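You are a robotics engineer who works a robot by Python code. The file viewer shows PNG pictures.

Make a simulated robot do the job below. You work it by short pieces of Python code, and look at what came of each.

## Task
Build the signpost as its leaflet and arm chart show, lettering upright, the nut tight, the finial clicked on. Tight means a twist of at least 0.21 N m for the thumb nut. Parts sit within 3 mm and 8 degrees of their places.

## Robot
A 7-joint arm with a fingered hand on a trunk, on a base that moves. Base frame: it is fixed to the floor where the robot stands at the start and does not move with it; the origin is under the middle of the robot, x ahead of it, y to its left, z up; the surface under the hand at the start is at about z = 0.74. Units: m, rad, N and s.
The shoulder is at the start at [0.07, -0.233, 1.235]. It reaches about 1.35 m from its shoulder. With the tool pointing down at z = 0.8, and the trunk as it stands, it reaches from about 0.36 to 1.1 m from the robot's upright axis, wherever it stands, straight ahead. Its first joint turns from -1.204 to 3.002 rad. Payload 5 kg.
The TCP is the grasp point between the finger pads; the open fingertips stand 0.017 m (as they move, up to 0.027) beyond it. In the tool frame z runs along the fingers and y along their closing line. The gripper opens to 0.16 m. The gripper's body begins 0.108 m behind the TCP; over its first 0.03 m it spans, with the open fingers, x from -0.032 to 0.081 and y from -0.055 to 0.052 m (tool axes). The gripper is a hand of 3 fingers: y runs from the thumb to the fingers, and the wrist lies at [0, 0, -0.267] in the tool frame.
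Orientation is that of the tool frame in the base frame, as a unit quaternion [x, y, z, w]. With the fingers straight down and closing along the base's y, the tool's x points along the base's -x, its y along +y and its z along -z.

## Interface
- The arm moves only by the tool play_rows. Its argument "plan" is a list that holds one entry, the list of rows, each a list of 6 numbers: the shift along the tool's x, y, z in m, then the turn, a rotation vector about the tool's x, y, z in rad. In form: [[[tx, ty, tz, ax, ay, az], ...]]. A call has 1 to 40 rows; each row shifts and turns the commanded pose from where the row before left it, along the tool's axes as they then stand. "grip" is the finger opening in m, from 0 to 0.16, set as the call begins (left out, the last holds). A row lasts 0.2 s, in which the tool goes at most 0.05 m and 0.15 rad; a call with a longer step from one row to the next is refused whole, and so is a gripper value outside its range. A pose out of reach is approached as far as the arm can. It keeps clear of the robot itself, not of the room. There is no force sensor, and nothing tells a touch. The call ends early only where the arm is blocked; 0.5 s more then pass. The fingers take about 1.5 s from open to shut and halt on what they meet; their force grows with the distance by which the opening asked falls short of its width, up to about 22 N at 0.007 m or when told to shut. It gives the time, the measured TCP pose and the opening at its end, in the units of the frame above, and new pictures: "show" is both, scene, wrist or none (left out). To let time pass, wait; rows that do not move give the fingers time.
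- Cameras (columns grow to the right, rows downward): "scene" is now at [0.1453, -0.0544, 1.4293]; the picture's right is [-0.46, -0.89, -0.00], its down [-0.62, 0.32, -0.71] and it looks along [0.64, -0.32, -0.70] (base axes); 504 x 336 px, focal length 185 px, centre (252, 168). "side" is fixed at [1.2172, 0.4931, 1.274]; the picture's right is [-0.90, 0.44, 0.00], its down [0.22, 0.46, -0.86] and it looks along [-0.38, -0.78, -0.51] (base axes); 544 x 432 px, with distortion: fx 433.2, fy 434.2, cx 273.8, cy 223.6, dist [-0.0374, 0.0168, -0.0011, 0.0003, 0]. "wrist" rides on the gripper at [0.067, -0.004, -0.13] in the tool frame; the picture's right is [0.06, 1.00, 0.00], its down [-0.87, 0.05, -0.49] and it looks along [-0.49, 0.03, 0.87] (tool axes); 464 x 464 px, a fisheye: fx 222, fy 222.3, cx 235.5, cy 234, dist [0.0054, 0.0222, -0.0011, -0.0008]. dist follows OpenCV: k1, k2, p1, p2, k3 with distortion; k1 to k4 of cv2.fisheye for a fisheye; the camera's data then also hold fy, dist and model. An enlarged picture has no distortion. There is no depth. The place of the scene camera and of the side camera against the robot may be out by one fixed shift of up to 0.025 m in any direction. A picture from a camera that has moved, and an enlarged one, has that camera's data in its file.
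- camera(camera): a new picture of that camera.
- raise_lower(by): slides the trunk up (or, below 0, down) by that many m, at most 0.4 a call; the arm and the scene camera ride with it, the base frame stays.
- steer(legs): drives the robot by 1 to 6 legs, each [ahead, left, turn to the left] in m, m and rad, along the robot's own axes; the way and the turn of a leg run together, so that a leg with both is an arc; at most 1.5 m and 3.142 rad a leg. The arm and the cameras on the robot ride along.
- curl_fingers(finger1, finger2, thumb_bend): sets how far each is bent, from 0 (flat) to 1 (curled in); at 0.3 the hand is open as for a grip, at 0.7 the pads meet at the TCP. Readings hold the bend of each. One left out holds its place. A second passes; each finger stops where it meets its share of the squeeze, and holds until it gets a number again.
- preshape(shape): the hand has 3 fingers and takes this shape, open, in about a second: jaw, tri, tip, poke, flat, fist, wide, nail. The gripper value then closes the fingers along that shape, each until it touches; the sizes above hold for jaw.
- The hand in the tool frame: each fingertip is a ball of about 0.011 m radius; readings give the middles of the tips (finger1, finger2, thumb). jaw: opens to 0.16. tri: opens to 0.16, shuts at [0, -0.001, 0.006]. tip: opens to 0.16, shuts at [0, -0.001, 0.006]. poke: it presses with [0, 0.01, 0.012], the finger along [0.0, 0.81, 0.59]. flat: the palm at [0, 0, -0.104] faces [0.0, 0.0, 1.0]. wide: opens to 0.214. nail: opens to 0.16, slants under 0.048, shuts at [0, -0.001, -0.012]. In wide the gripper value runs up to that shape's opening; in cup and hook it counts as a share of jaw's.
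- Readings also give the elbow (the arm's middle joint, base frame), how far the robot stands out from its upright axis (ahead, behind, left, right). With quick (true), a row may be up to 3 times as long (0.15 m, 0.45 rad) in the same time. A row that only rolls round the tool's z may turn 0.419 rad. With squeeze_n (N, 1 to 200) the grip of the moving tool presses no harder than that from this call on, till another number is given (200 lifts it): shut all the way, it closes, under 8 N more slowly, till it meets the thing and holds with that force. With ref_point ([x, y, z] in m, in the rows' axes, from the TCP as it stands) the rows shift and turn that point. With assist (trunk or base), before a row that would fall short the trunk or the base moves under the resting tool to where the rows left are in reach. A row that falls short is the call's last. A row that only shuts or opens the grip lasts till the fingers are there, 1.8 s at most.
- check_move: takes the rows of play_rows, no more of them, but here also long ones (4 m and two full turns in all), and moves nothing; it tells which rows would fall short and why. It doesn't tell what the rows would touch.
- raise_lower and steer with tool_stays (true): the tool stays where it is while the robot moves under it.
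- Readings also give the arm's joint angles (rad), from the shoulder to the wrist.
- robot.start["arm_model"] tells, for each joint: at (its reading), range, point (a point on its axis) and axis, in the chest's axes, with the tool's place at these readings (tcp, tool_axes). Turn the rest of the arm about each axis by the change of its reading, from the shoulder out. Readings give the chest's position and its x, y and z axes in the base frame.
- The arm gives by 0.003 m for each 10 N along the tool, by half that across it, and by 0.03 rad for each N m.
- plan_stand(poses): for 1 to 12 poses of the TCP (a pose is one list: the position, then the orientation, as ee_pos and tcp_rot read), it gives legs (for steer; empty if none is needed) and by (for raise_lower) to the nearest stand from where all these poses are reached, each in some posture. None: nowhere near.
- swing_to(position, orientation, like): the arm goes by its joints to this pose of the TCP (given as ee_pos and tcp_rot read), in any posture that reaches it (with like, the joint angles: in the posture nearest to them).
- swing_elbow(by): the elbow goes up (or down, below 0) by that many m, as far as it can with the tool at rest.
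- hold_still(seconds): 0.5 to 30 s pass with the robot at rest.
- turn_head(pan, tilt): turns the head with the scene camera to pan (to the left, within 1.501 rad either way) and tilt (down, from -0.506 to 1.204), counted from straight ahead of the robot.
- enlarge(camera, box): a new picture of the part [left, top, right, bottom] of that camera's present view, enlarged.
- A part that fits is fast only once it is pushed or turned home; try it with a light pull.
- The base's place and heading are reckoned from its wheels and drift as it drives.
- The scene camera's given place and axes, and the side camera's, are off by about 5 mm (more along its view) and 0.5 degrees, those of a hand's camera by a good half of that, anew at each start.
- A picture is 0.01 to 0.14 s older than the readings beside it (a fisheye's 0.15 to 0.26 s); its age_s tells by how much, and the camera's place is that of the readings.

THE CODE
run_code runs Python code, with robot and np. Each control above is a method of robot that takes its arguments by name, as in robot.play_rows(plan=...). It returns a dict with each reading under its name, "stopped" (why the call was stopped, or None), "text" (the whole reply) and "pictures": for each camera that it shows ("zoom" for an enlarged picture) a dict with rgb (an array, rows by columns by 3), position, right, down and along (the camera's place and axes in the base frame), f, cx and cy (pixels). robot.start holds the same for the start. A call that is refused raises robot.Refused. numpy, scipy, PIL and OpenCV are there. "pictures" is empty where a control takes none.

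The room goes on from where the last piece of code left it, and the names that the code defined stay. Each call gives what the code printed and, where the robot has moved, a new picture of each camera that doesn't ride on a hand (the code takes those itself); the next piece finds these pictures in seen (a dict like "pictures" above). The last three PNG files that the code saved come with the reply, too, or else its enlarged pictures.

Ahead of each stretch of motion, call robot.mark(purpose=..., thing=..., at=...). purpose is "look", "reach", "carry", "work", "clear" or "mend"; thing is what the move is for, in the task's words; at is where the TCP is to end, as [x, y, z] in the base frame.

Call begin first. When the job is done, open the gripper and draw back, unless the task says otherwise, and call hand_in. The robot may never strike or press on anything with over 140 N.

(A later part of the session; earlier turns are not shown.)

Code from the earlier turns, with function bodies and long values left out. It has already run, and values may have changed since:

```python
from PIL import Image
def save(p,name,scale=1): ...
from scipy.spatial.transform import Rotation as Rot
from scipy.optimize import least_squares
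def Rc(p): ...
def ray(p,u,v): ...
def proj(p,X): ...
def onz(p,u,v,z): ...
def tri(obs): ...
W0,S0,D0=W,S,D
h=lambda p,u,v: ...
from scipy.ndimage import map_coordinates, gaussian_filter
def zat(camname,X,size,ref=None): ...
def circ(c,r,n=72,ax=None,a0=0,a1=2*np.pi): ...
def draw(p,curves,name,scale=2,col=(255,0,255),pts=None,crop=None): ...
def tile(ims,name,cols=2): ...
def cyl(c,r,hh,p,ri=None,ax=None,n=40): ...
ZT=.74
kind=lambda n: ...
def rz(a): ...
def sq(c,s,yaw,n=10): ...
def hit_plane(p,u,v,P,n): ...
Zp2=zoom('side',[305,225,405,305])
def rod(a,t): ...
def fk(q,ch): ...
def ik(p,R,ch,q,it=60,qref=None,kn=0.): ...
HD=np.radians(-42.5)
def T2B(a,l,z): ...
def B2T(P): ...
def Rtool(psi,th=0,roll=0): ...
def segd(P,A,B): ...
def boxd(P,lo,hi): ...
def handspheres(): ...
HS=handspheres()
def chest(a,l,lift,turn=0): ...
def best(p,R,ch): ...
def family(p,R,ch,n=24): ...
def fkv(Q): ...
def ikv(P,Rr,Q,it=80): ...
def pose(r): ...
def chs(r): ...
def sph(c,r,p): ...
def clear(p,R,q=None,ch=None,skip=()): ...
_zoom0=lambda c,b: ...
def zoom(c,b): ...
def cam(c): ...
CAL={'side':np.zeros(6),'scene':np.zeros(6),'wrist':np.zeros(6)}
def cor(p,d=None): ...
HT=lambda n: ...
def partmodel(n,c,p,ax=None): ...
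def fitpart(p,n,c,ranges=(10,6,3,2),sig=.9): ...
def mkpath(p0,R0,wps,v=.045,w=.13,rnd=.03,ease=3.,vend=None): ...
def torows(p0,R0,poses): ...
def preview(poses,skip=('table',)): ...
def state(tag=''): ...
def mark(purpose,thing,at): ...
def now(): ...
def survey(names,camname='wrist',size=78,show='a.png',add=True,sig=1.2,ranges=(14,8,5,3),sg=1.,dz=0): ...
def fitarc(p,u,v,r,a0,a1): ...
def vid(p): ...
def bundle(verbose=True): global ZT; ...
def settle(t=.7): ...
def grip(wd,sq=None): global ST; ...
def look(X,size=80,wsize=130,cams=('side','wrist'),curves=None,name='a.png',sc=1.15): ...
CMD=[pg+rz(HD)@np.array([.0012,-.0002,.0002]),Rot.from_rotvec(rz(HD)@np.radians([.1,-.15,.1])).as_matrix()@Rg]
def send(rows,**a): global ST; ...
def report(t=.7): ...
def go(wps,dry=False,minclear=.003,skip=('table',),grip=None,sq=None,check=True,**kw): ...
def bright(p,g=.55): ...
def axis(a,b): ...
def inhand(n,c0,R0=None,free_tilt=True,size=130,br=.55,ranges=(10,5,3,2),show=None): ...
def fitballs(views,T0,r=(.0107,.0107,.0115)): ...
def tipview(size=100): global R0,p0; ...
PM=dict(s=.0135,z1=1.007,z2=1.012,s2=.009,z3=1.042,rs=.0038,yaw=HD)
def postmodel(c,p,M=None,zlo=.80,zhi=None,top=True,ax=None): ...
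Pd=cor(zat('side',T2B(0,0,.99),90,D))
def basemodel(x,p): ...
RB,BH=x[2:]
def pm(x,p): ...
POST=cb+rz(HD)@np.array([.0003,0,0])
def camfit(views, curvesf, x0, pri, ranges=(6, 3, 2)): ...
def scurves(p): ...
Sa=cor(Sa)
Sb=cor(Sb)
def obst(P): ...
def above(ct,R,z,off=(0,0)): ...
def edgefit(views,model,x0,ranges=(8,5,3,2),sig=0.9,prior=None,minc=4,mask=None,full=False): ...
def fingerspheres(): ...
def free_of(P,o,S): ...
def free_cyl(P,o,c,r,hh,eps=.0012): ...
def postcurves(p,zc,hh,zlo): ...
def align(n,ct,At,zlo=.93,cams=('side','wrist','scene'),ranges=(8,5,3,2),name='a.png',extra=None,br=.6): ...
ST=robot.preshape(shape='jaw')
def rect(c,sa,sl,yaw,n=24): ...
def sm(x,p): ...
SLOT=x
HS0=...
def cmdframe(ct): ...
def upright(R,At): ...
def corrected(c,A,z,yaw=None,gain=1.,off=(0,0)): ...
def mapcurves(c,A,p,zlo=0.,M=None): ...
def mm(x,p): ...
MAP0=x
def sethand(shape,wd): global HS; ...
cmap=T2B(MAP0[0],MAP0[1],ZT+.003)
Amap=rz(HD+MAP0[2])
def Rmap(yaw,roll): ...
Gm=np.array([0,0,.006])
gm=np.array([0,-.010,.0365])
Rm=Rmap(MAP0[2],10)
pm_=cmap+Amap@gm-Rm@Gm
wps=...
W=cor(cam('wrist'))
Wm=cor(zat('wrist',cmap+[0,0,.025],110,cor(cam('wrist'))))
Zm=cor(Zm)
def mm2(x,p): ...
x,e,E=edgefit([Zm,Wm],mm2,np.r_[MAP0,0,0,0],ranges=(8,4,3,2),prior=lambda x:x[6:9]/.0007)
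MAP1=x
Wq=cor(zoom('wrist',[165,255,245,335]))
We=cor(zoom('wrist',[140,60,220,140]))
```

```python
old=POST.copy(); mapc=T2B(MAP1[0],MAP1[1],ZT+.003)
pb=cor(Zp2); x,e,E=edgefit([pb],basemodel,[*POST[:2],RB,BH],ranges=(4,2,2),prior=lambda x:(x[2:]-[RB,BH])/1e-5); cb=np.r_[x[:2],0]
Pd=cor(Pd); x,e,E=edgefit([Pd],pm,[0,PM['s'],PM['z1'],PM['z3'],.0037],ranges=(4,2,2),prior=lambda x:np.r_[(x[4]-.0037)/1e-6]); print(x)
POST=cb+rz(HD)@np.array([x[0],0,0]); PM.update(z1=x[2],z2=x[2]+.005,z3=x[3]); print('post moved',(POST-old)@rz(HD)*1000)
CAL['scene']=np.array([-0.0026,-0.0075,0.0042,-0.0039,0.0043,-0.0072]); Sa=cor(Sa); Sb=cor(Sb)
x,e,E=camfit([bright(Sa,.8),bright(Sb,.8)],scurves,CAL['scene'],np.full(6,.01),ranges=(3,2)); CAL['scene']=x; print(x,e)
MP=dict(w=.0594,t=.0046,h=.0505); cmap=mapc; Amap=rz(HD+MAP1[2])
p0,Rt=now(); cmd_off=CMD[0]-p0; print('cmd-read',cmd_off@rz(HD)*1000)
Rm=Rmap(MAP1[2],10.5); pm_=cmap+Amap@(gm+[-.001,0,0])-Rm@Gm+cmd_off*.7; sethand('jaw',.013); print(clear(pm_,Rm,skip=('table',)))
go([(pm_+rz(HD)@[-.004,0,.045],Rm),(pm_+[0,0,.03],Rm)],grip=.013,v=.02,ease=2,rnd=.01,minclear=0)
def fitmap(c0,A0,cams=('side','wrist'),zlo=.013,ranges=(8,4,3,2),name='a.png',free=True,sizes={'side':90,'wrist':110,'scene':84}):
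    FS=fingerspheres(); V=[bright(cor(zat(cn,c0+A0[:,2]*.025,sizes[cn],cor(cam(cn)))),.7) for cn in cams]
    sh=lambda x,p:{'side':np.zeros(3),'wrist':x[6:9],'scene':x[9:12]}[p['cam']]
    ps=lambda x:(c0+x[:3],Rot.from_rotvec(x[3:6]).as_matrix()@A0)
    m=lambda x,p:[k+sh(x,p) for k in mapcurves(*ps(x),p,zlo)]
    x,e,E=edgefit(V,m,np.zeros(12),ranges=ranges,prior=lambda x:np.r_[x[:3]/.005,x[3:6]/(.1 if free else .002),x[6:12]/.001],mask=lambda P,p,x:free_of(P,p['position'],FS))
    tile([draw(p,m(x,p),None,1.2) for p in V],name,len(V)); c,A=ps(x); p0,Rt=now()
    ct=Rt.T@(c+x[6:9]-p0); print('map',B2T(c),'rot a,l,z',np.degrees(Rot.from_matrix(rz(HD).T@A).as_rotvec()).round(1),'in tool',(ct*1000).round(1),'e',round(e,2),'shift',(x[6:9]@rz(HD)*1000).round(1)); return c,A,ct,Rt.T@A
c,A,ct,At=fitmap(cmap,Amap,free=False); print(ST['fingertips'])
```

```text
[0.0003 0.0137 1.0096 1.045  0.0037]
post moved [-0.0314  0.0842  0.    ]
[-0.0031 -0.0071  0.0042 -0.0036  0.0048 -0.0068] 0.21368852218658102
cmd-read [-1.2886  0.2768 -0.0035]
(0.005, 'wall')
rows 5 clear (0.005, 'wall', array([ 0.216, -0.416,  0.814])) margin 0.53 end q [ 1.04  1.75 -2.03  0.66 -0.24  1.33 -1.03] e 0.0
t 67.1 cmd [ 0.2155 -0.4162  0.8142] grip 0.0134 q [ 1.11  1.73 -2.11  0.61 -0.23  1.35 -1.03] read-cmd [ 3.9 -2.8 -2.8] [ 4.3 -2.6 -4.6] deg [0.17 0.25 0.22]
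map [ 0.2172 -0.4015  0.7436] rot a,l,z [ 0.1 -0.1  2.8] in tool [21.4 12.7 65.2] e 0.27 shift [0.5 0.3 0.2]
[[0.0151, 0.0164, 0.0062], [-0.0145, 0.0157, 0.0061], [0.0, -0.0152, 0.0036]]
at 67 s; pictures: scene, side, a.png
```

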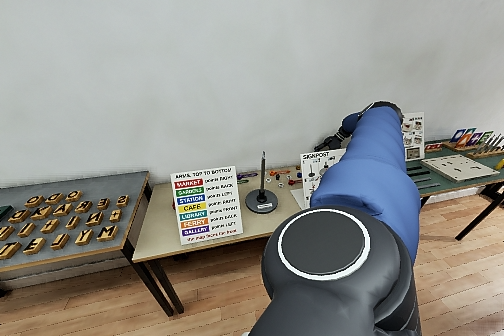

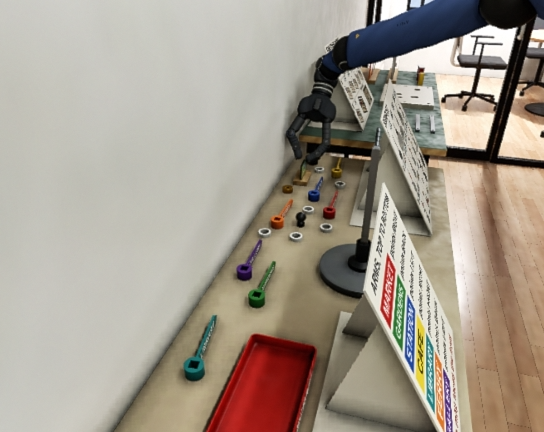

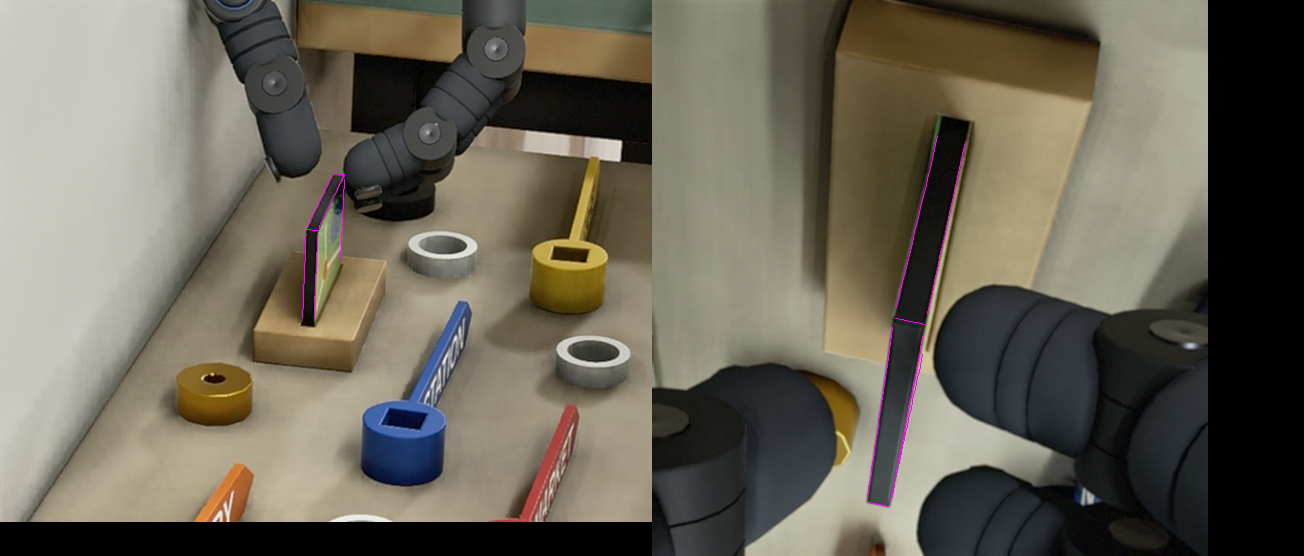

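```python
print(ST['text'])
p0,Rt=now(); print(B2T(p0),(p0-CMD[0])@rz(HD)*1000)
print('pinch in map frame',At.T@(Gm-ct)*1000, 'want',gm*1000)
print(clear(p0,Rt,np.array(ST['joint angles']),chs(ST),skip=('table',)))
Dq=bright(cor(zat('side',p0+Rt@[0,-.02,-.05],100,cor(D0))))
wl=lambda l,z:T2B(.2788-.006*l,l,z)
lk=B2T(p0+Rt@[0,-.057,-.052])[1]
draw(Dq,[np.array([wl(lk,.74),wl(lk,.95)]),np.array([wl(-.6,.74),wl(-.2,.74)])]+[sph(p0+Rt@s[:3],s[3],Dq) for s in HS[-4:]],'a.png',2)
```

```text
t: 67.1
ee_pos: [0.6218, -0.5393, 0.8096]
tcp_rot: [-0.431, 0.852, 0.044, 0.294]
grip_width: 0.0134
shape: jaw
bend: [0.67, 0.67, 0.67]
fingertips: [[0.0151, 0.0164, 0.0062], [-0.0145, 0.0157, 0.0061], [0.0, -0.0152, 0.0036]]
joint angles: [1.11, 1.73, -2.112, 0.613, -0.23, 1.351, -1.033]
elbow: [0.3777, -0.1589, 1.2464]
joints allow a turn about the tool's z of: [4.363, -2.443]
trunk travel left (down, up): [-0.625, 0.315]
robot x, y, heading: [0.2641, 0.628, 0.128]
stands out: [0.28, 0.28, 0.28, 1.334]
chest position: [0.2679, 0.6173, 1.2355]
chest axes: [[0.9918, 0.1279, -0.0004], [-0.1279, 0.9918, 0.0081], [0.0015, -0.008, 1.0]]
head pan, tilt: [-1.094, 0.602]
[ 0.2194 -0.419   0.8113] [ 3.9284 -2.7987 -2.843 ]
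pinch in map frame [  1.7907 -14.4026  62.5789] want [  0.  -10.   36.5]
(0.0, 'wall')
at 67 s; pictures: a.png
```

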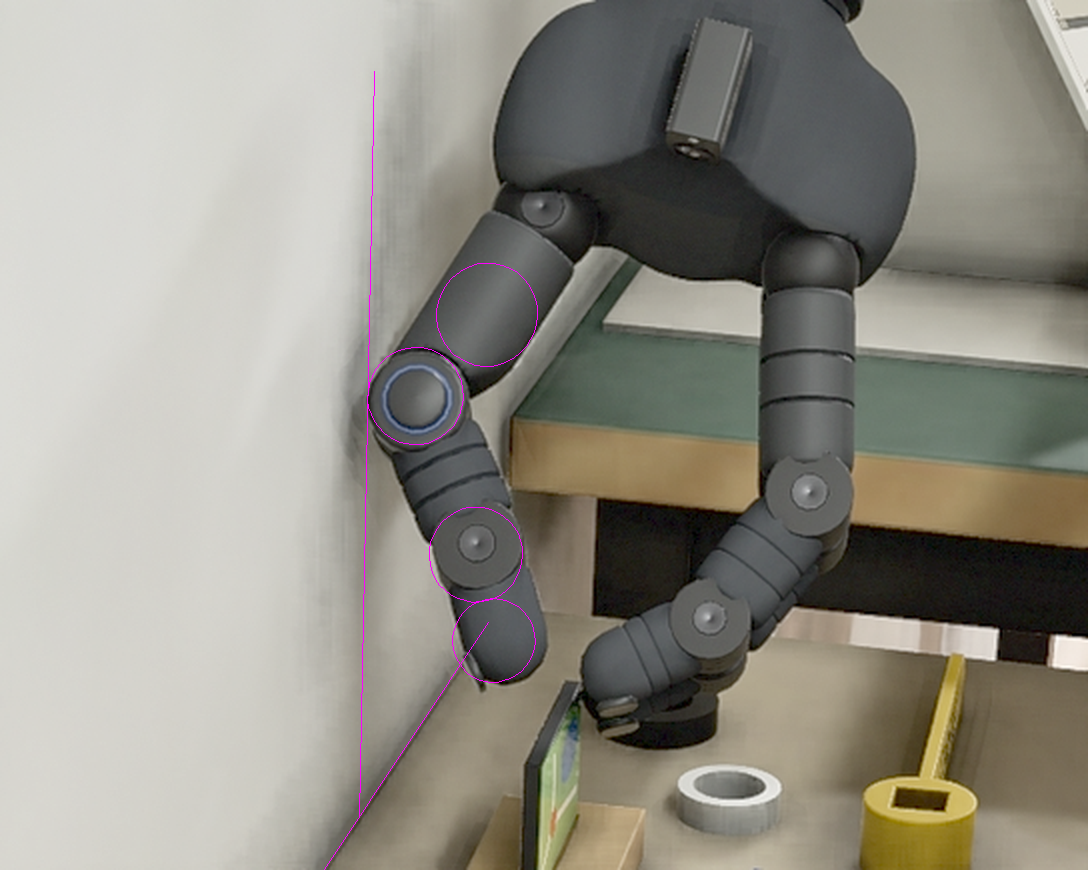

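```python
d=Amap@(np.array([-.0005,-.010,.0565])-At.T@(Gm-ct))
go([(CMD[0]+d,CMD[1])],v=.006,ease=1.5,minclear=-1)
c,A,ct,At=fitmap(cmap,Amap,free=False); print('pinch in map frame',At.T@(Gm-ct)*1000,ST['fingertips'],ST['chest position'],ST['chest axes'])
```

```text
rows 3 clear (0.005, 'wall', array([ 0.215, -0.415,  0.812])) margin 0.53 end q [ 1.04  1.76 -2.03  0.69 -0.24  1.31 -1.04] e 0.0
t 68.8 cmd [ 0.213  -0.412   0.8081] grip 0.0126 q [ 1.05  1.76 -2.05  0.68 -0.24  1.31 -1.04] read-cmd [-1.5 -1.2 -1.8] [-0.7 -2.  -0.9] deg [0.14 0.17 0.17]
map [ 0.2171 -0.4014  0.7436] rot a,l,z [0.  0.  2.9] in tool [25.2  6.3 57.5] e 0.27 shift [-1.4 -1.2  0.6]
pinch in map frame [-3.9768 -6.965  57.1015] [[0.0151, 0.0168, 0.0082], [-0.0151, 0.0169, 0.0072], [-0.0002, -0.0183, 0.0049]] [0.2675, 0.6176, 1.2355] [[0.9918, 0.1277, -0.0002], [-0.1277, 0.9918, 0.0078], [0.0012, -0.0077, 1.0]]
at 69 s; pictures: scene, side, a.png
```

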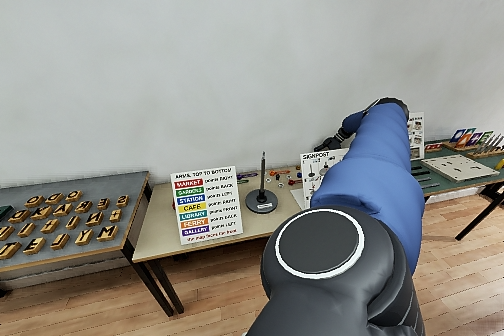

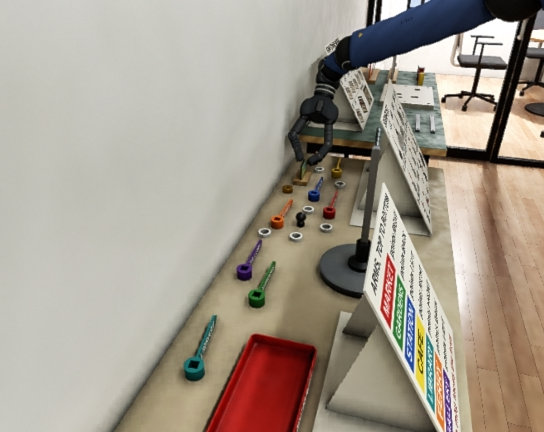

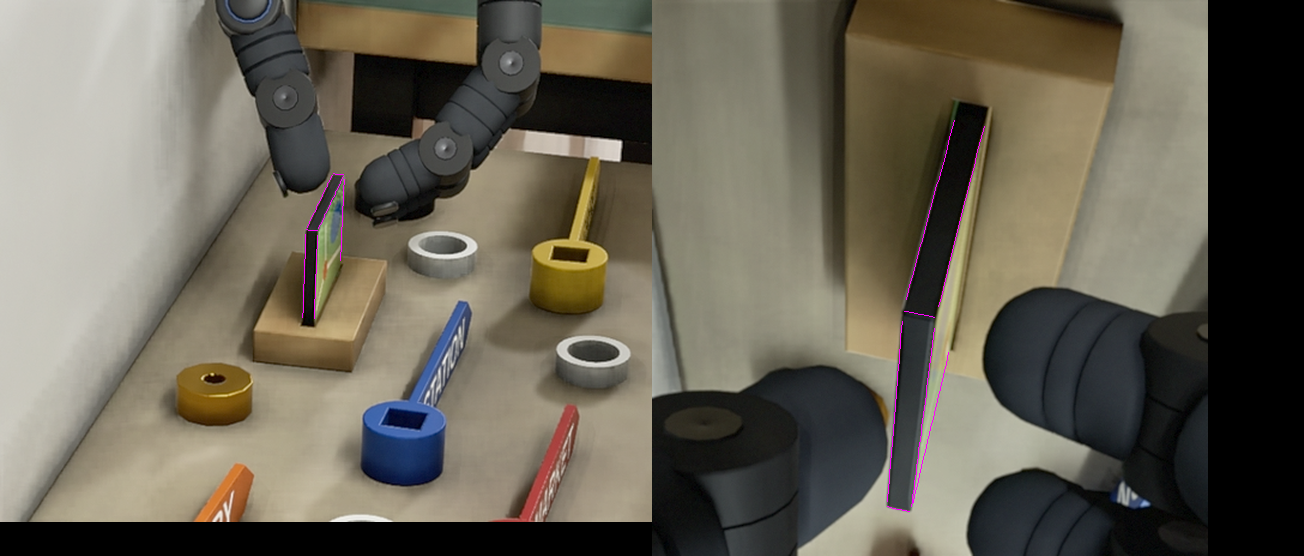

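```python
def go(wps,dry=False,minclear=.003,skip=('table',),grip=None,sq=None,check=True,hold=2,**kw):
    p0,R0=CMD; poses=mkpath(p0,R0,wps,**kw); rows=torows(p0,R0,poses)
    c=preview(poses,skip); ok=True
    if len(rows)<=40 and check:
        t=robot.check_move(plan=[rows])['text']; ok=t.startswith('every row')
        if not ok: print(t)
    if dry or not ok or c<minclear:
        if not dry: raise RuntimeError('not moved')
        return
    rows=rows+[[0.]*6]*hold
    for k in range(0,len(rows),40):
        a={}
        if grip is not None and k==0: a['grip']=float(grip)
        if sq is not None and k==0: a['squeeze_n']=sq
        send(rows[k:k+40],**a)
    report()
d=Amap@(np.array([-.0009,-.010,.0365])-At.T@(Gm-ct))
go([(CMD[0]+d*[1,1,.1],CMD[1]),(CMD[0]+d,CMD[1])],v=.006,ease=2,rnd=0,minclear=0)
c,A,ct,At=fitmap(cmap,Amap,free=False); print('pinch in map frame',At.T@(Gm-ct)*1000,ST['fingertips'])
```

```text
rows 6 clear (0.004, 'wall', array([ 0.216, -0.415,  0.803])) margin 0.34 end q [ 1.22  1.73 -2.22  0.63 -0.22  1.32 -1.03] e 0.0
t 71.1 cmd [ 0.2162 -0.4148  0.7875] grip 0.0126 q [ 1.27  1.72 -2.27  0.6  -0.21  1.34 -1.03] read-cmd [ 0.5  0.1 -0.4] [ 1.   0.4 -2.3] deg [0.43 0.25 0.16]
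map [ 0.2174 -0.4027  0.7432] rot a,l,z [0.  0.  2.9] in tool [13.4  7.2 40.4] e 0.36 shift [-1.1 -0.9  2.1]
pinch in map frame [ 0.6891 -7.7802 36.8185] [[0.0151, 0.0168, 0.0082], [-0.0151, 0.0169, 0.0072], [-0.0002, -0.0183, 0.0049]]
at 71 s; pictures: scene, side, a.png
```

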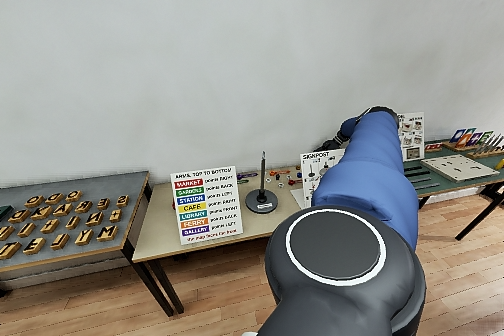

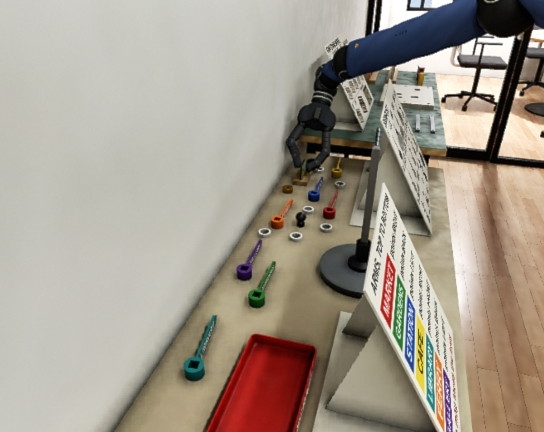

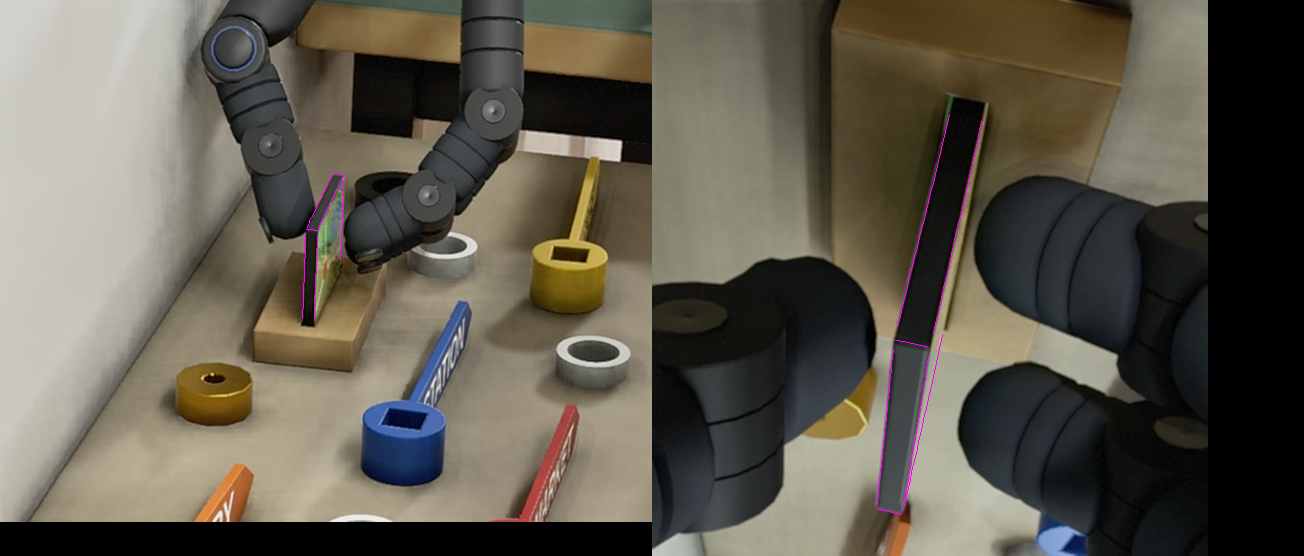

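```python
grip(0,sq=4)
mark('carry','map (step 4)',T2B(-.058,-.01,.80))
go([(CMD[0]+[0,0,.016],CMD[1]),(CMD[0]+rz(HD)@[-.004,0,.03],CMD[1])],v=.007,ease=2,rnd=.004,minclear=0,hold=1); print(ST['fingertips'])
p0,Rt=now()
V=look(p0+Rt@ct+[0,0,.01],size=100,wsize=150,curves=lambda p:mapcurves(p0+Rt@ct,Rt@At,p))
```

```text
t 72.4 grip 0.0002 bend [0.7, 0.69, 0.7] tips [[15.3, 11.1, 6.9], [-14.8, 10.9, 6.7], [-0.4, -12.7, 5.1]] tcp [ 0.2166 -0.4147  0.7872] None
rows 7 clear (0.004, 'wall', array([ 0.216, -0.415,  0.79 ])) margin 0.37 end q [ 1.    1.77 -1.99  0.69 -0.24  1.31 -1.03] e 0.0
t 74.9 cmd [ 0.2122 -0.4148  0.8175] grip 0.0002 q [ 1.02  1.76 -2.02  0.68 -0.23  1.32 -1.03] read-cmd [ 0.2  0.2 -0.2] [-0.2 -0.2 -1.1] deg [0.34 0.23 0.29]
[[0.0153, 0.0111, 0.0069], [-0.0148, 0.0109, 0.0067], [-0.0004, -0.0127, 0.0051]]
at 75 s; pictures: scene, side, a.png
```

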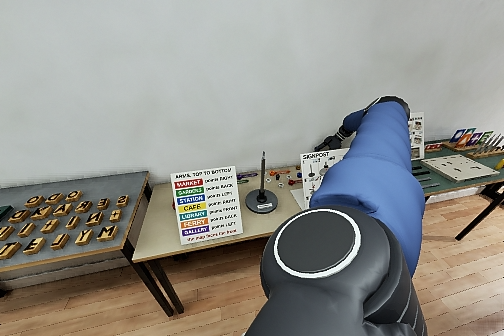

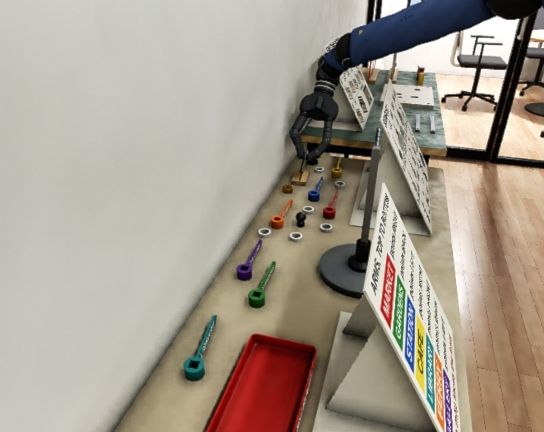

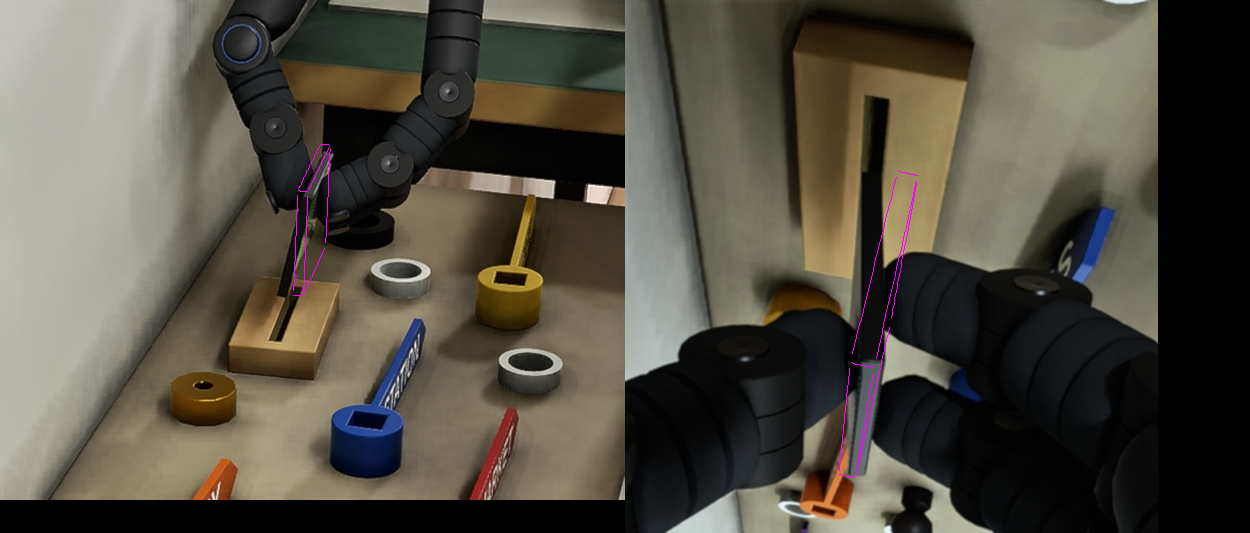

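```python
p0,Rt=now(); g=p0+Rt@Gm; dR=Rot.from_rotvec((Rt@At)[:,1]*np.radians(-10)).as_matrix()
c,A,ct,At=fitmap(g+dR@(p0+Rt@ct-g),dR@Rt@At,zlo=0,ranges=(12,8,5,3,2)); print('pinch in map frame',At.T@(Gm-ct)*1000)
Aslot=rz(PM['yaw']); cslot=T2B(SLOT[0],SLOT[1],.770)
Rs=Aslot@At.T; print('hand z',-Rs[:,2]@rz(HD),'y',Rs[:,1]@rz(HD))
sethand('jaw',.004)
for dz in (-.011,.004,.05,.1,.2): print(dz,clear(cslot+[0,0,dz]-Rs@ct,Rs,skip=('table',)),clear(cslot+[0,0,dz]-Rs@ct,Rs,skip=('table','leaf')))
```

```text
map [ 0.2196 -0.4     0.7745] rot a,l,z [  1.6 -11.6   3.4] in tool [11.8 -0.6 44.8] e 0.33 shift [ 0.5  0.6 -0.3]
pinch in map frame [  0.3008 -10.5981  39.1117]
hand z [ 0.0219 -0.5306  0.8474] y [-0.9997 -0.0047  0.0229]
-0.011 (0.015, 'leaf') (0.019, 'post')
0.004 (0.015, 'leaf') (0.019, 'post')
0.05 (0.019, 'post') (0.019, 'post')
0.1 (0.019, 'post') (0.019, 'post')
0.2 (0.019, 'post') (0.019, 'post')
at 75 s; pictures: a.png
```

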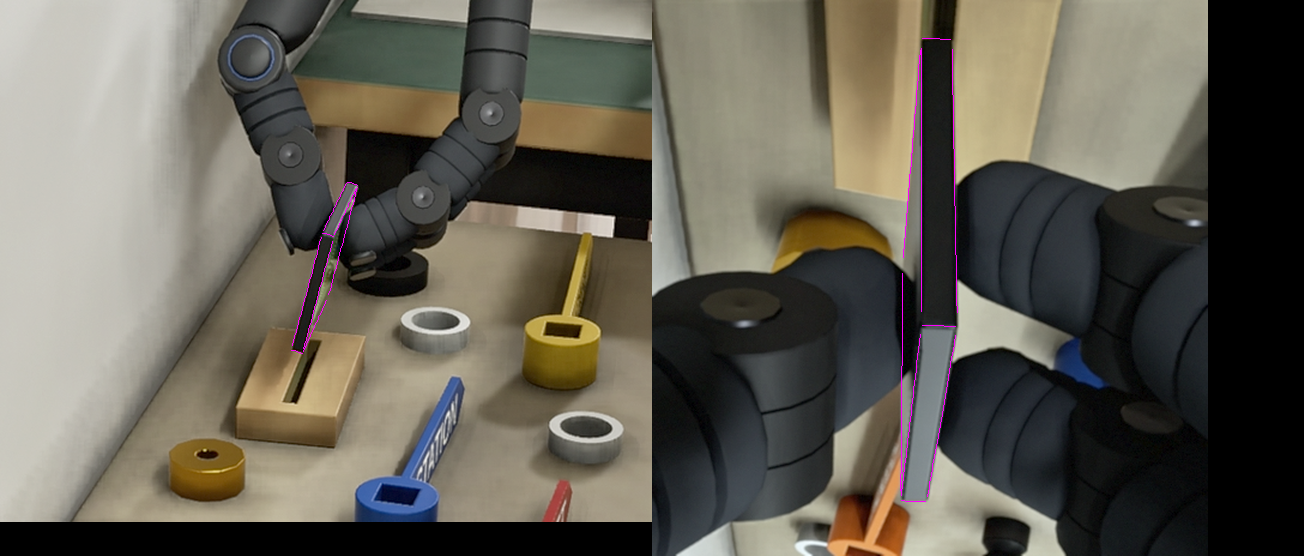

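```python
pS=lambda dz:cslot+[0,0,dz]-Rs@ct
wps=[(T2B(.19,-.39,.92),CMD[1]),(T2B(.13,-.24,1.09),Rs),(T2B(-.06,-.07,1.09),Rs),(pS(.15),Rs),(pS(.008),Rs)]
go(wps,rnd=.035,sq=15,grip=0,ease=4)
def slotcurves(sh=0):
    c=cslot+sh; return rect(c,SLOT[4],SLOT[5],PM['yaw'])+rect(c,SLOT[6],SLOT[7],PM['yaw'])
def alignmap(ct,At,cams=('wrist','scene'),ranges=(10,6,3,2),name='a.png',zlo=0):
    p0,Rt=now(); c0=p0+Rt@ct; A0=Rt@At; FS=fingerspheres()
    V=[bright(cor(zat(cn,cslot+[0,0,.016],{'wrist':100,'scene':84,'side':90}[cn],cor(cam(cn)))),.8) for cn in cams]
    sh=lambda x,p:{'side':np.zeros(3),'wrist':x[6:9],'scene':x[9:12]}[p['cam']]
    ps=lambda x:(c0+x[:3],Rot.from_rotvec(x[3:6]).as_matrix()@A0)
    m=lambda x,p:[k+sh(x,p) for k in mapcurves(*ps(x),p,zlo)+slotcurves()]
    def mask(P,p,x):
        c,A=ps(x); P=P-sh(x,p); d=p['position']-P; d/=np.linalg.norm(d,axis=1)[:,None]
        X=(P[:,None]+d[:,None]*np.linspace(.002,.08,160)[None,:,None]-c)@A
        hid=((np.abs(X[...,0])<MP['t']/2-.0002)&(np.abs(X[...,1])<MP['w']/2-.0002)&(X[...,2]>.0002)&(X[...,2]<MP['h']-.0002)).any(1)
        return free_of(P,p['position'],FS)&~hid
    x,e,E=edgefit(V,m,np.zeros(12),ranges=ranges,prior=lambda x:np.r_[x[:3]/.003,x[3:6]/.03,x[6:12]/.002],mask=mask)
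    ims=[]
    for p in V:
        sc=1.3 if p['cam']=='wrist' else 4.5; u,v=(proj(p,cslot+[0,0,.016])[0]*sc)
        ims.append(draw(p,m(x,p),None,sc,crop=(u-300,v-300,u+300,v+300)))
    tile(ims,name,len(V)); c,A=ps(x)
    print('map-slot mm',(Aslot.T@(c-cslot)*1000).round(2),'rot a,l,z',np.degrees(Rot.from_matrix(Aslot.T@A).as_rotvec()).round(2),'e',round(e,2),'shift',(x[6:9]@rz(HD)*1000).round(1),(x[9:]@rz(HD)*1000).round(1))
    return c,A,Rt.T@(c+x[6:9]-p0),Rt.T@A
c,A,ct2,At2=alignmap(ct,At); print(ct2*1000,ST['fingertips'])
```

```text
rows 24 clear (0.012, 'wall', array([ 0.211, -0.413,  0.825])) margin 0.1 end q [ 0.72  2.13 -1.5   2.03 -0.35  0.47 -0.62] e 0.0
t 81.0 cmd [-0.0577 -0.014   0.8222] grip 0.0002 q [ 0.82  2.13 -1.54  2.03 -0.43  0.46 -0.65] read-cmd [-1.2  0.5 -0.9] [ 0.4 -1.  -1.5] deg [0.19 0.27 0.21]
map-slot mm [-0.38 -1.85 10.64] rot a,l,z [ 0.41 -1.83 -1.15] e 0.35 shift [ 0.7  0.2 -1. ] [ 0.5 -0.3 -0.4]
[12.392  -2.3362 41.4733] [[0.015, 0.01, 0.0074], [-0.0143, 0.0107, 0.0066], [0.0001, -0.0124, 0.0049]]
at 81 s; pictures: scene, side, a.png
```

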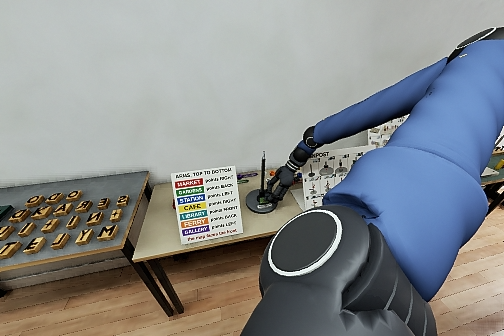

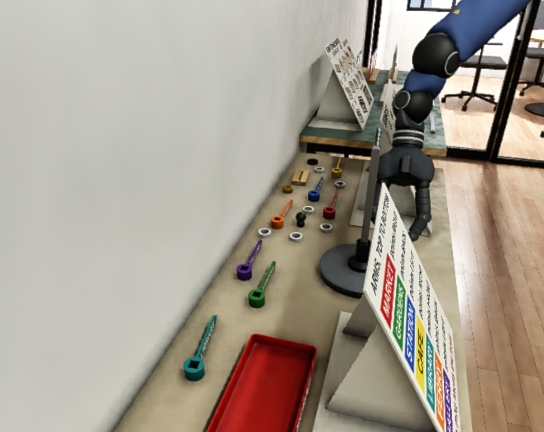

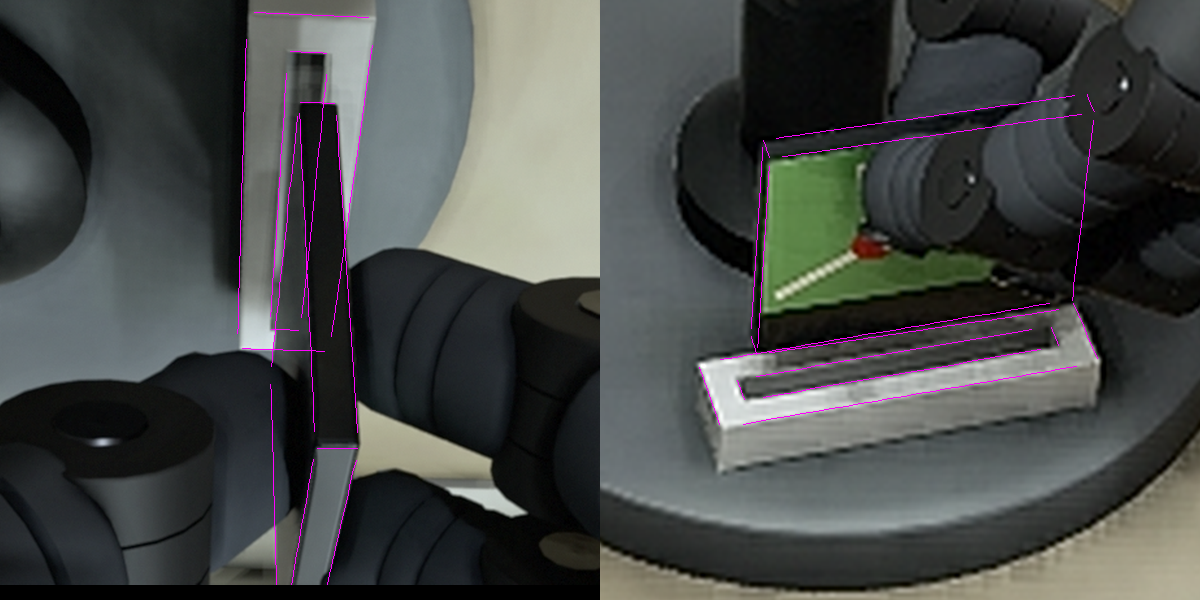

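```python
ct,At=ct2,At2
def mapcorr(c,A,dz,gain=1.,off=(0,0)):
    dR=Rot.from_rotvec(gain*Rot.from_matrix(Aslot@A.T).as_rotvec()).as_matrix(); e=Aslot.T@(c-cslot)
    tgt=cslot+Aslot@np.array([off[0]+e[0]*(1-gain),off[1]+e[1]*(1-gain),dz]); return tgt+dR@(CMD[0]-c),dR@CMD[1]
go([mapcorr(c,A,.0025)],v=.005,ease=2,w=.02)
c,A,ct,At=alignmap(ct,At,ranges=(6,4,3,2)); print(ct*1000)
```

```text
rows 4 clear (0.016, 'leaf', array([-0.057, -0.014,  0.821])) margin 0.44 end q [ 0.8   2.1  -1.52  2.   -0.46  0.49 -0.65] e 0.0
t 82.4 cmd [-0.0558 -0.0118  0.8141] grip 0.0002 q [ 0.8   2.1  -1.52  2.   -0.45  0.49 -0.66] read-cmd [ 0.   0.5 -0.5] [ 1.   0.2 -0.8] deg [ 0.3  -0.14  0.05]
map-slot mm [ 1.39  0.45 -1.38] rot a,l,z [-0.72 -0.59 -0.01] e 0.28 shift [ 1.2 -3.   3.5] [-38.8  10.5  42.9]
[14.6218 -2.5362 39.63  ]
at 82 s; pictures: scene, side, a.png
```

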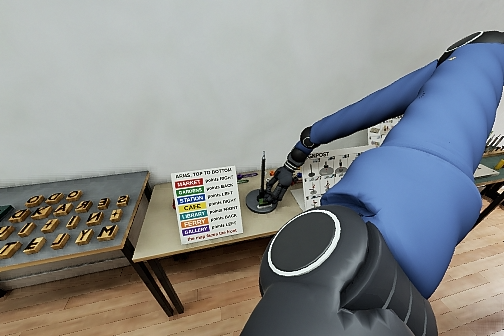

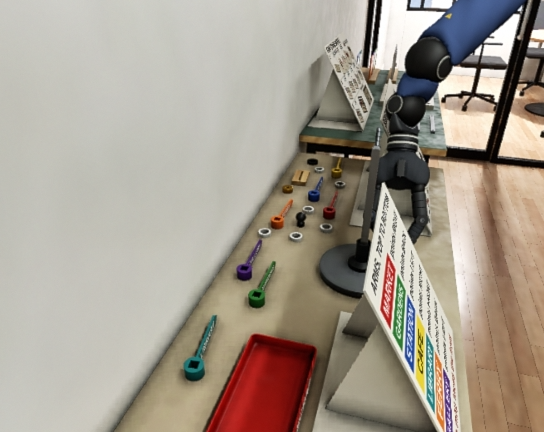

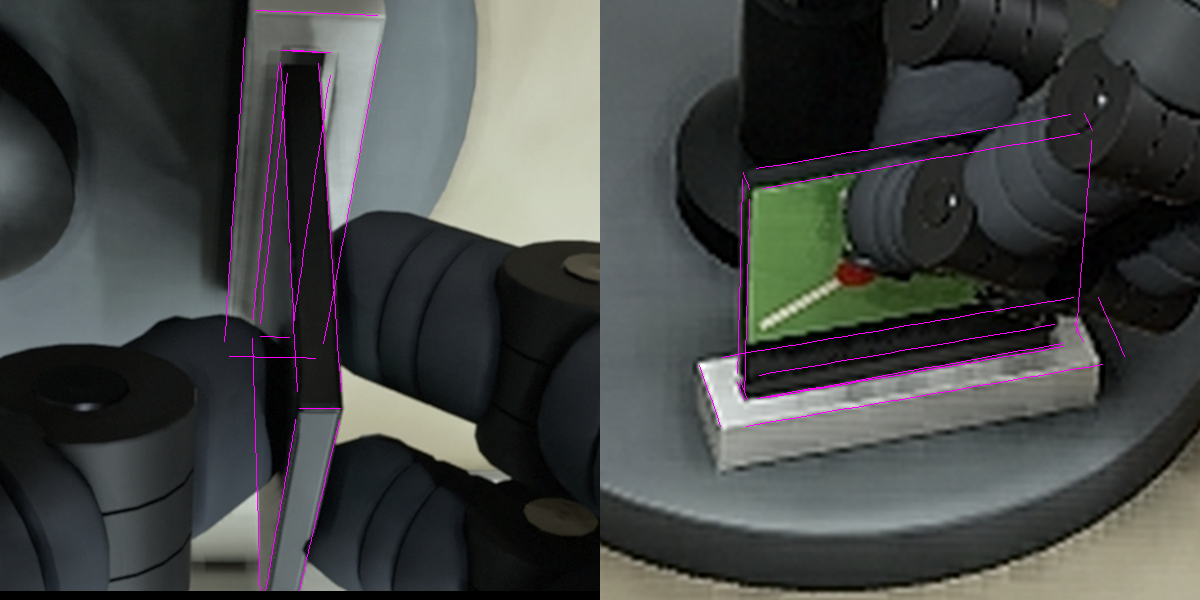

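```python
import inspect
def edgefit(views,model,x0,ranges=(8,5,3,2),sig=0.9,prior=None,minc=4,mask=None):
    x=np.array(x0,float)
    ims=[np.stack([gaussian_filter(np.sqrt(np.array(p['rgb'],float)[:,:,c]*255),sig) for c in range(3)]) for p in views]
    for R0_ in ranges:
        data=[]
        for p,im in zip(views,ims):
            R=max(1.5,R0_*.45) if p.get('cam')=='scene' and len(views)>1 else R0_
            cs=model(x,p); Q=[];N=[]
            for c in cs:
                q=proj(p,c); t=np.gradient(q,axis=0); t/=np.linalg.norm(t,axis=1)[:,None]+1e-12
                Q.append(q); N.append(np.stack([-t[:,1],t[:,0]],1))
            Q=np.vstack(Q);N=np.vstack(N); s=np.arange(-R-.5,R+.51,.25)
            P=Q[:,None,:]+s[None,:,None]*N[:,None,:]
            v=np.stack([map_coordinates(im[c],[P[...,1],P[...,0]],order=1,mode='nearest') for c in range(3)])
            g=np.linalg.norm(v[:,:,4:]-v[:,:,:-4],axis=0); ss=s[2:-2]
            k=np.argmax(g*np.exp(-(ss/(R*1.3))**2)[None],1); gm=g[np.arange(len(k)),k]
            inside=(Q[:,0]>2)&(Q[:,1]>2)&(Q[:,0]<im.shape[2]-3)&(Q[:,1]<im.shape[1]-3)
            ok=(gm>minc)&(k>0)&(k<len(ss)-1)&inside
            if mask is not None: ok&=mask(np.vstack(cs),p,x)
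            kk=np.clip(k,1,len(ss)-2); i=np.arange(len(k)); a,b,c=g[i,kk-1],g[i,kk],g[i,kk+1]
            off=ss[kk]+.25*np.clip(.5*(a-c)/np.minimum(a-2*b+c,-1e-6),-1,1)
            data.append((Q+off[:,None]*N,N,ok,max(.5,R/4)))
        def raw(x): return [(((proj(p,np.vstack(model(x,p)))-E)*N).sum(1))[ok] for p,(E,N,ok,c) in zip(views,data)]
        def res(x):
            r=[np.sign(a)*d[3]*np.sqrt(np.log1p((a/d[3])**2)) for a,d in zip(raw(x),data)]
            if prior is not None: r.append(prior(x))
            return np.concatenate(r)
        x=least_squares(res,x,x_scale=1e-3,max_nfev=25).x
    return x,float(np.median(np.abs(np.concatenate(raw(x))))),[d[0][d[2]] for d in data]
def mapcurves(c,A,p,zlo=0.,M=None):
    M=M or MP; key=id(p.get('raw',p))
    if key not in MVIS: MVIS[key]=(A.T@(p['position']-c)-[0,0,M['h']/2],p)
    d=MVIS[key][0]; H=np.array([M['t'],M['w'],M['h']])/2; out=[]
    vis=lambda ax,s:s*d[ax]>H[ax]
    for ax in range(3):
        o=[k for k in range(3) if k!=ax]
        for s1 in(-1,1):
            for s2 in(-1,1):
                if vis(o[0],s1) or vis(o[1],s2):
                    a=np.zeros(3); a[o[0]]=s1*H[o[0]]; a[o[1]]=s2*H[o[1]]; b=a.copy(); a[ax]=-H[ax]*.92; b[ax]=H[ax]*.92; a[2]+=H[2]; b[2]+=H[2]
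                    if b[2]<zlo: continue
                    a[2]=max(a[2],zlo); out.append(c+np.linspace(a,b,[8,30,24][ax])@A.T)
    return out
MVIS={}
ct,At=ct2,At2
c,A,ct3,At3=alignmap(ct,At,ranges=(8,5,3,2)); print(ct3*1000)
Wn=bright(cor(zat('wrist',cslot+[0,0,.003],78,cor(cam('wrist')))),.7); draw(Wn,[],'b.png',2)
```

```text
map-slot mm [1.7  0.42 2.1 ] rot a,l,z [ 1.55 -1.26 -0.21] e 0.39 shift [ 1.  -0.8  1.1] [ 0.2 -0.4 -0.2]
[12.2165 -2.6369 39.798 ]
at 82 s; pictures: a.png, b.png
```

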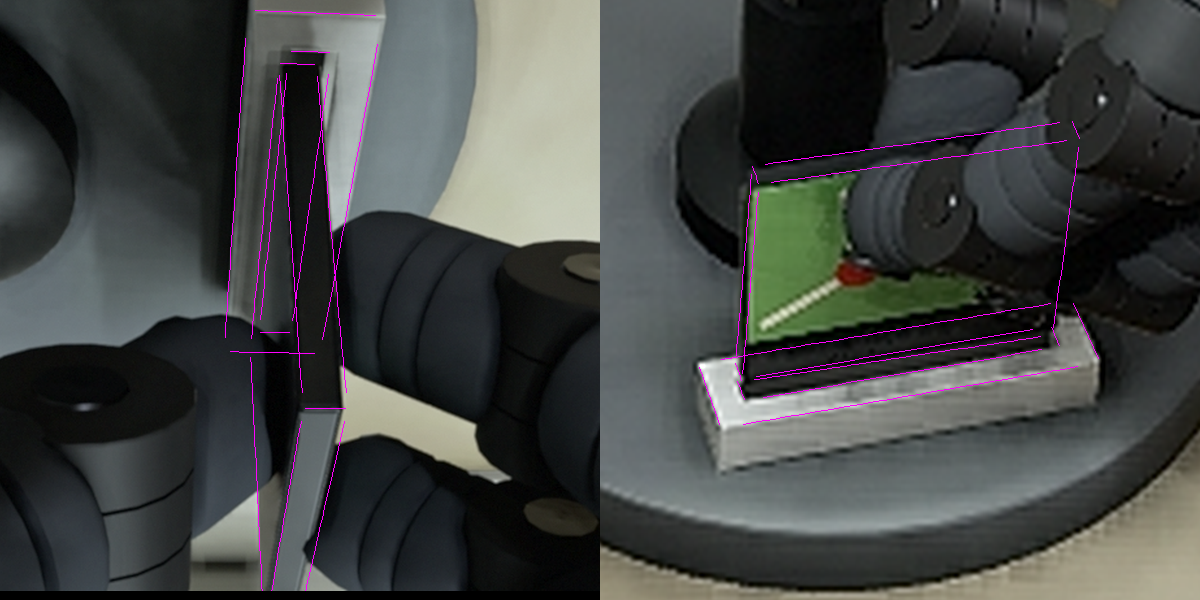

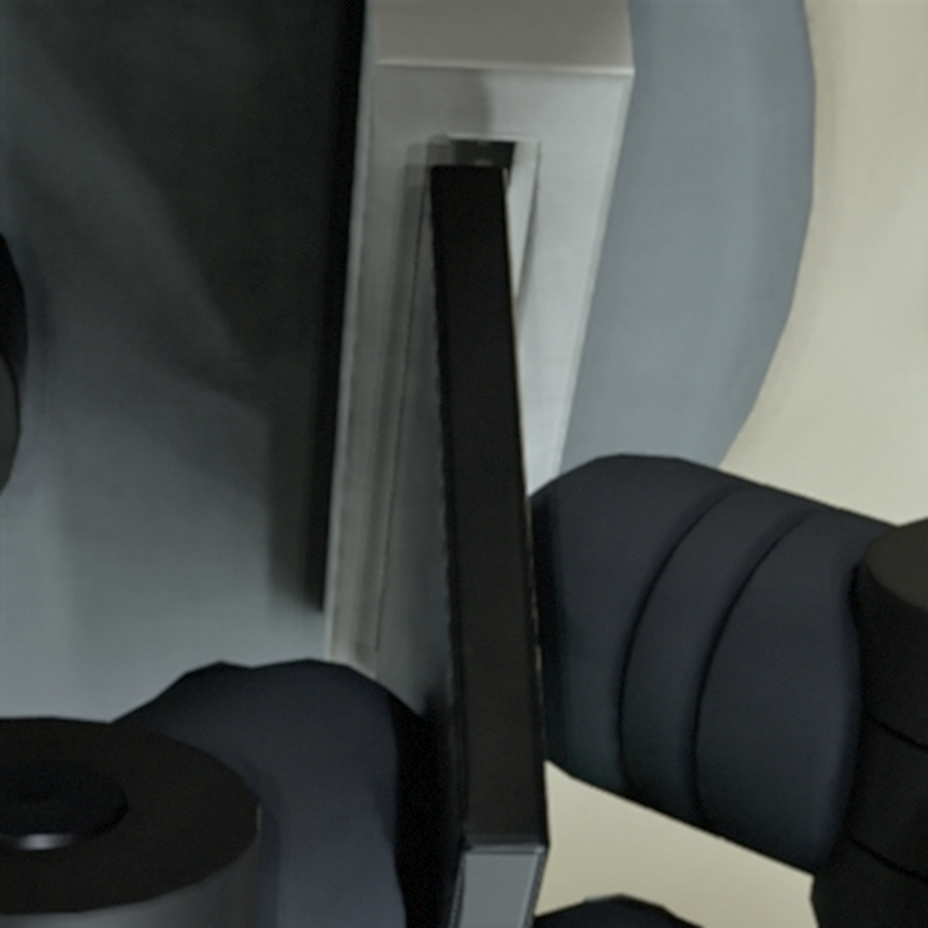

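```python
def alignmap(ct,At,ranges=(12,8,5,3,2,2),name='a.png',zlo=0):
    cams=('wrist','scene'); p0,Rt=now(); c0=p0+Rt@ct; A0=Rt@At; FS=fingerspheres()
    V=[bright(cor(zat(cn,cslot+[0,0,.016],{'wrist':110,'scene':84}[cn],cor(cam(cn)))),.8) for cn in cams]
    def hidden(P,p,c,A,mg):
        d=p['position']-P; d/=np.linalg.norm(d,axis=1)[:,None]
        X=(P[:,None]+d[:,None]*np.linspace(.002,.08,160)[None,:,None]-c)@A
        return ((np.abs(X[...,0])<MP['t']/2+mg)&(np.abs(X[...,1])<MP['w']/2+mg)&(X[...,2]>-mg)&(X[...,2]<MP['h']+mg)).any(1)
    shs=[]
    for p in V:
        a=np.arctan2(*(p['position']-POST)[[1,0]]); low=rect(cslot-[0,0,.0107],SLOT[4],SLOT[5],PM['yaw'])
        cur=slotcurves()+([low[1],circ(T2B(0,0,ZT),RB,60,None,a-.9,a+.5)] if p['cam']=='scene' else [low[2]])
        x,e,E=edgefit([p],lambda x,p:[k+x for k in cur],np.zeros(3),ranges=(8,5,3,2) if p['cam']=='wrist' else (3,2,1.5),prior=lambda x:x/.0006,mask=lambda P,p,x:free_of(P,p['position'],FS)&~hidden(P,p,c0,A0,.0015))
        shs.append(x)
    sh=lambda p:shs[cams.index(p['cam'])]
    ps=lambda x:(c0-shs[0]+x[:3],Rot.from_rotvec(x[3:6]).as_matrix()@A0)
    m=lambda x,p:[k+sh(p) for k in mapcurves(*ps(x),p,zlo)]
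    x,e,E=edgefit(V,m,np.zeros(6),ranges=ranges,prior=lambda x:np.r_[x[:3]/.002,x[3:6]/.03],mask=lambda P,p,x:free_of(P,p['position'],FS))
    ims=[]
    for p in V:
        sc=1.4 if p['cam']=='wrist' else 4.5; u,v=(proj(p,cslot+[0,0,.016])[0]*sc)
        ims.append(draw(p,m(x,p)+[k+sh(p) for k in slotcurves()],None,sc,crop=(u-300,v-300,u+300,v+300)))
    tile(ims,name,len(V)); c,A=ps(x)
    print('map-slot mm',(Aslot.T@(c-cslot)*1000).round(2),'rot a,l,z',np.degrees(Rot.from_matrix(Aslot.T@A).as_rotvec()).round(2),'e',round(e,2),'shift',(shs[0]@rz(HD)*1000).round(1),(shs[1]@rz(HD)*1000).round(1))
    return c,A,Rt.T@(c+shs[0]-p0),Rt.T@A
c,A,ct3,At3=alignmap(ct,At); print(ct3*1000)
```

```text
map-slot mm [ 1.58 -2.02  1.31] rot a,l,z [-0.87 -0.6  -0.04] e 0.4 shift [ 1.  -0.1  0.3] [ 0.1 -0.2  0.1]
[14.5127 -2.5474 40.2937]
at 82 s; pictures: a.png
```

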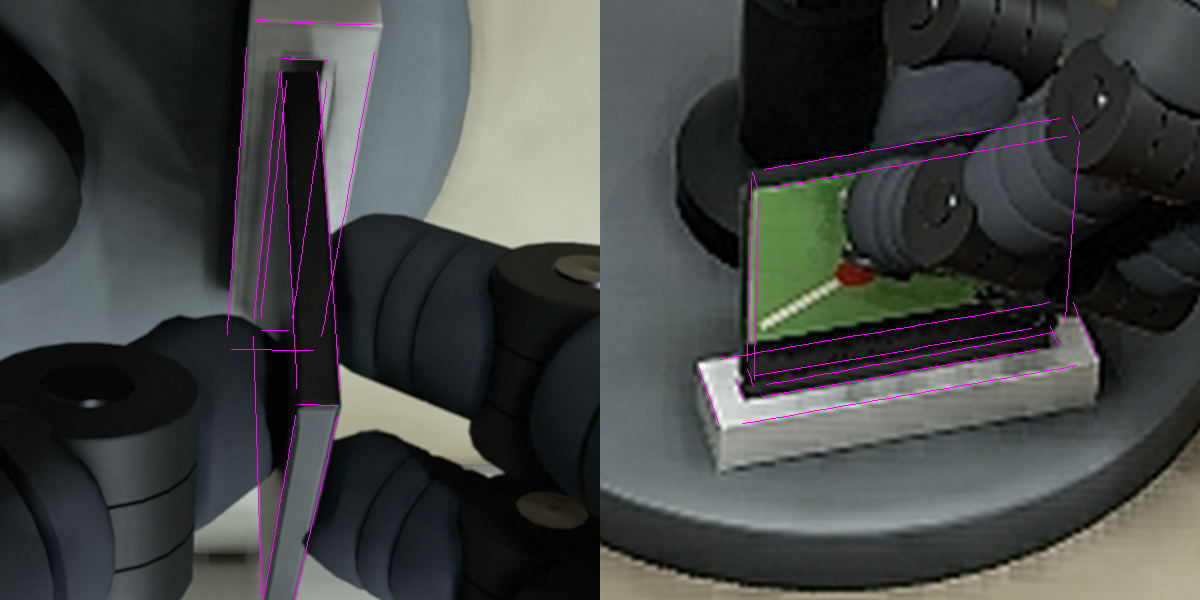

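```python
c=cslot+Aslot@np.array([.0015,-.0004,.0008]); ct,At=ct3,At3
pA,RA=mapcorr(c,A,.0012); pB,RB_=mapcorr(c,A,-.003)
go([(pA,RA),(pB,RB_)],v=.002,ease=1.5,w=.01,rnd=0)
c,A,ct3,At3=alignmap(ct,At,zlo=.004); print(ct3*1000,ST['fingertips'])
Wn=bright(cor(zat('wrist',cslot+[0,0,.003],78,cor(cam('wrist')))),.7); draw(Wn,[],'b.png',2,crop=(200,0,750,500))
```

```text
rows 6 clear (0.016, 'post', array([-0.056, -0.012,  0.814])) margin 0.47 end q [ 0.81  2.09 -1.54  1.99 -0.44  0.51 -0.65] e 0.0
t 84.1 cmd [-0.0568 -0.0121  0.8101] grip 0.0002 q [ 0.8   2.09 -1.54  1.99 -0.44  0.51 -0.65] read-cmd [-0.9 -0.2  1.6] [-0.1 -1.5  0.7] deg [0.16 0.18 0.1 ]
map-slot mm [-1.52 -0.07 -1.53] rot a,l,z [0.35 0.01 0.82] e 0.48 shift [0.9 0.3 0.5] [ 0.2 -0.2  0.2]
[12.7558 -2.1397 42.629 ] [[0.015, 0.01, 0.0074], [-0.0143, 0.0107, 0.0066], [0.0001, -0.0124, 0.0049]]
at 84 s; pictures: scene, side, a.png, b.png
```

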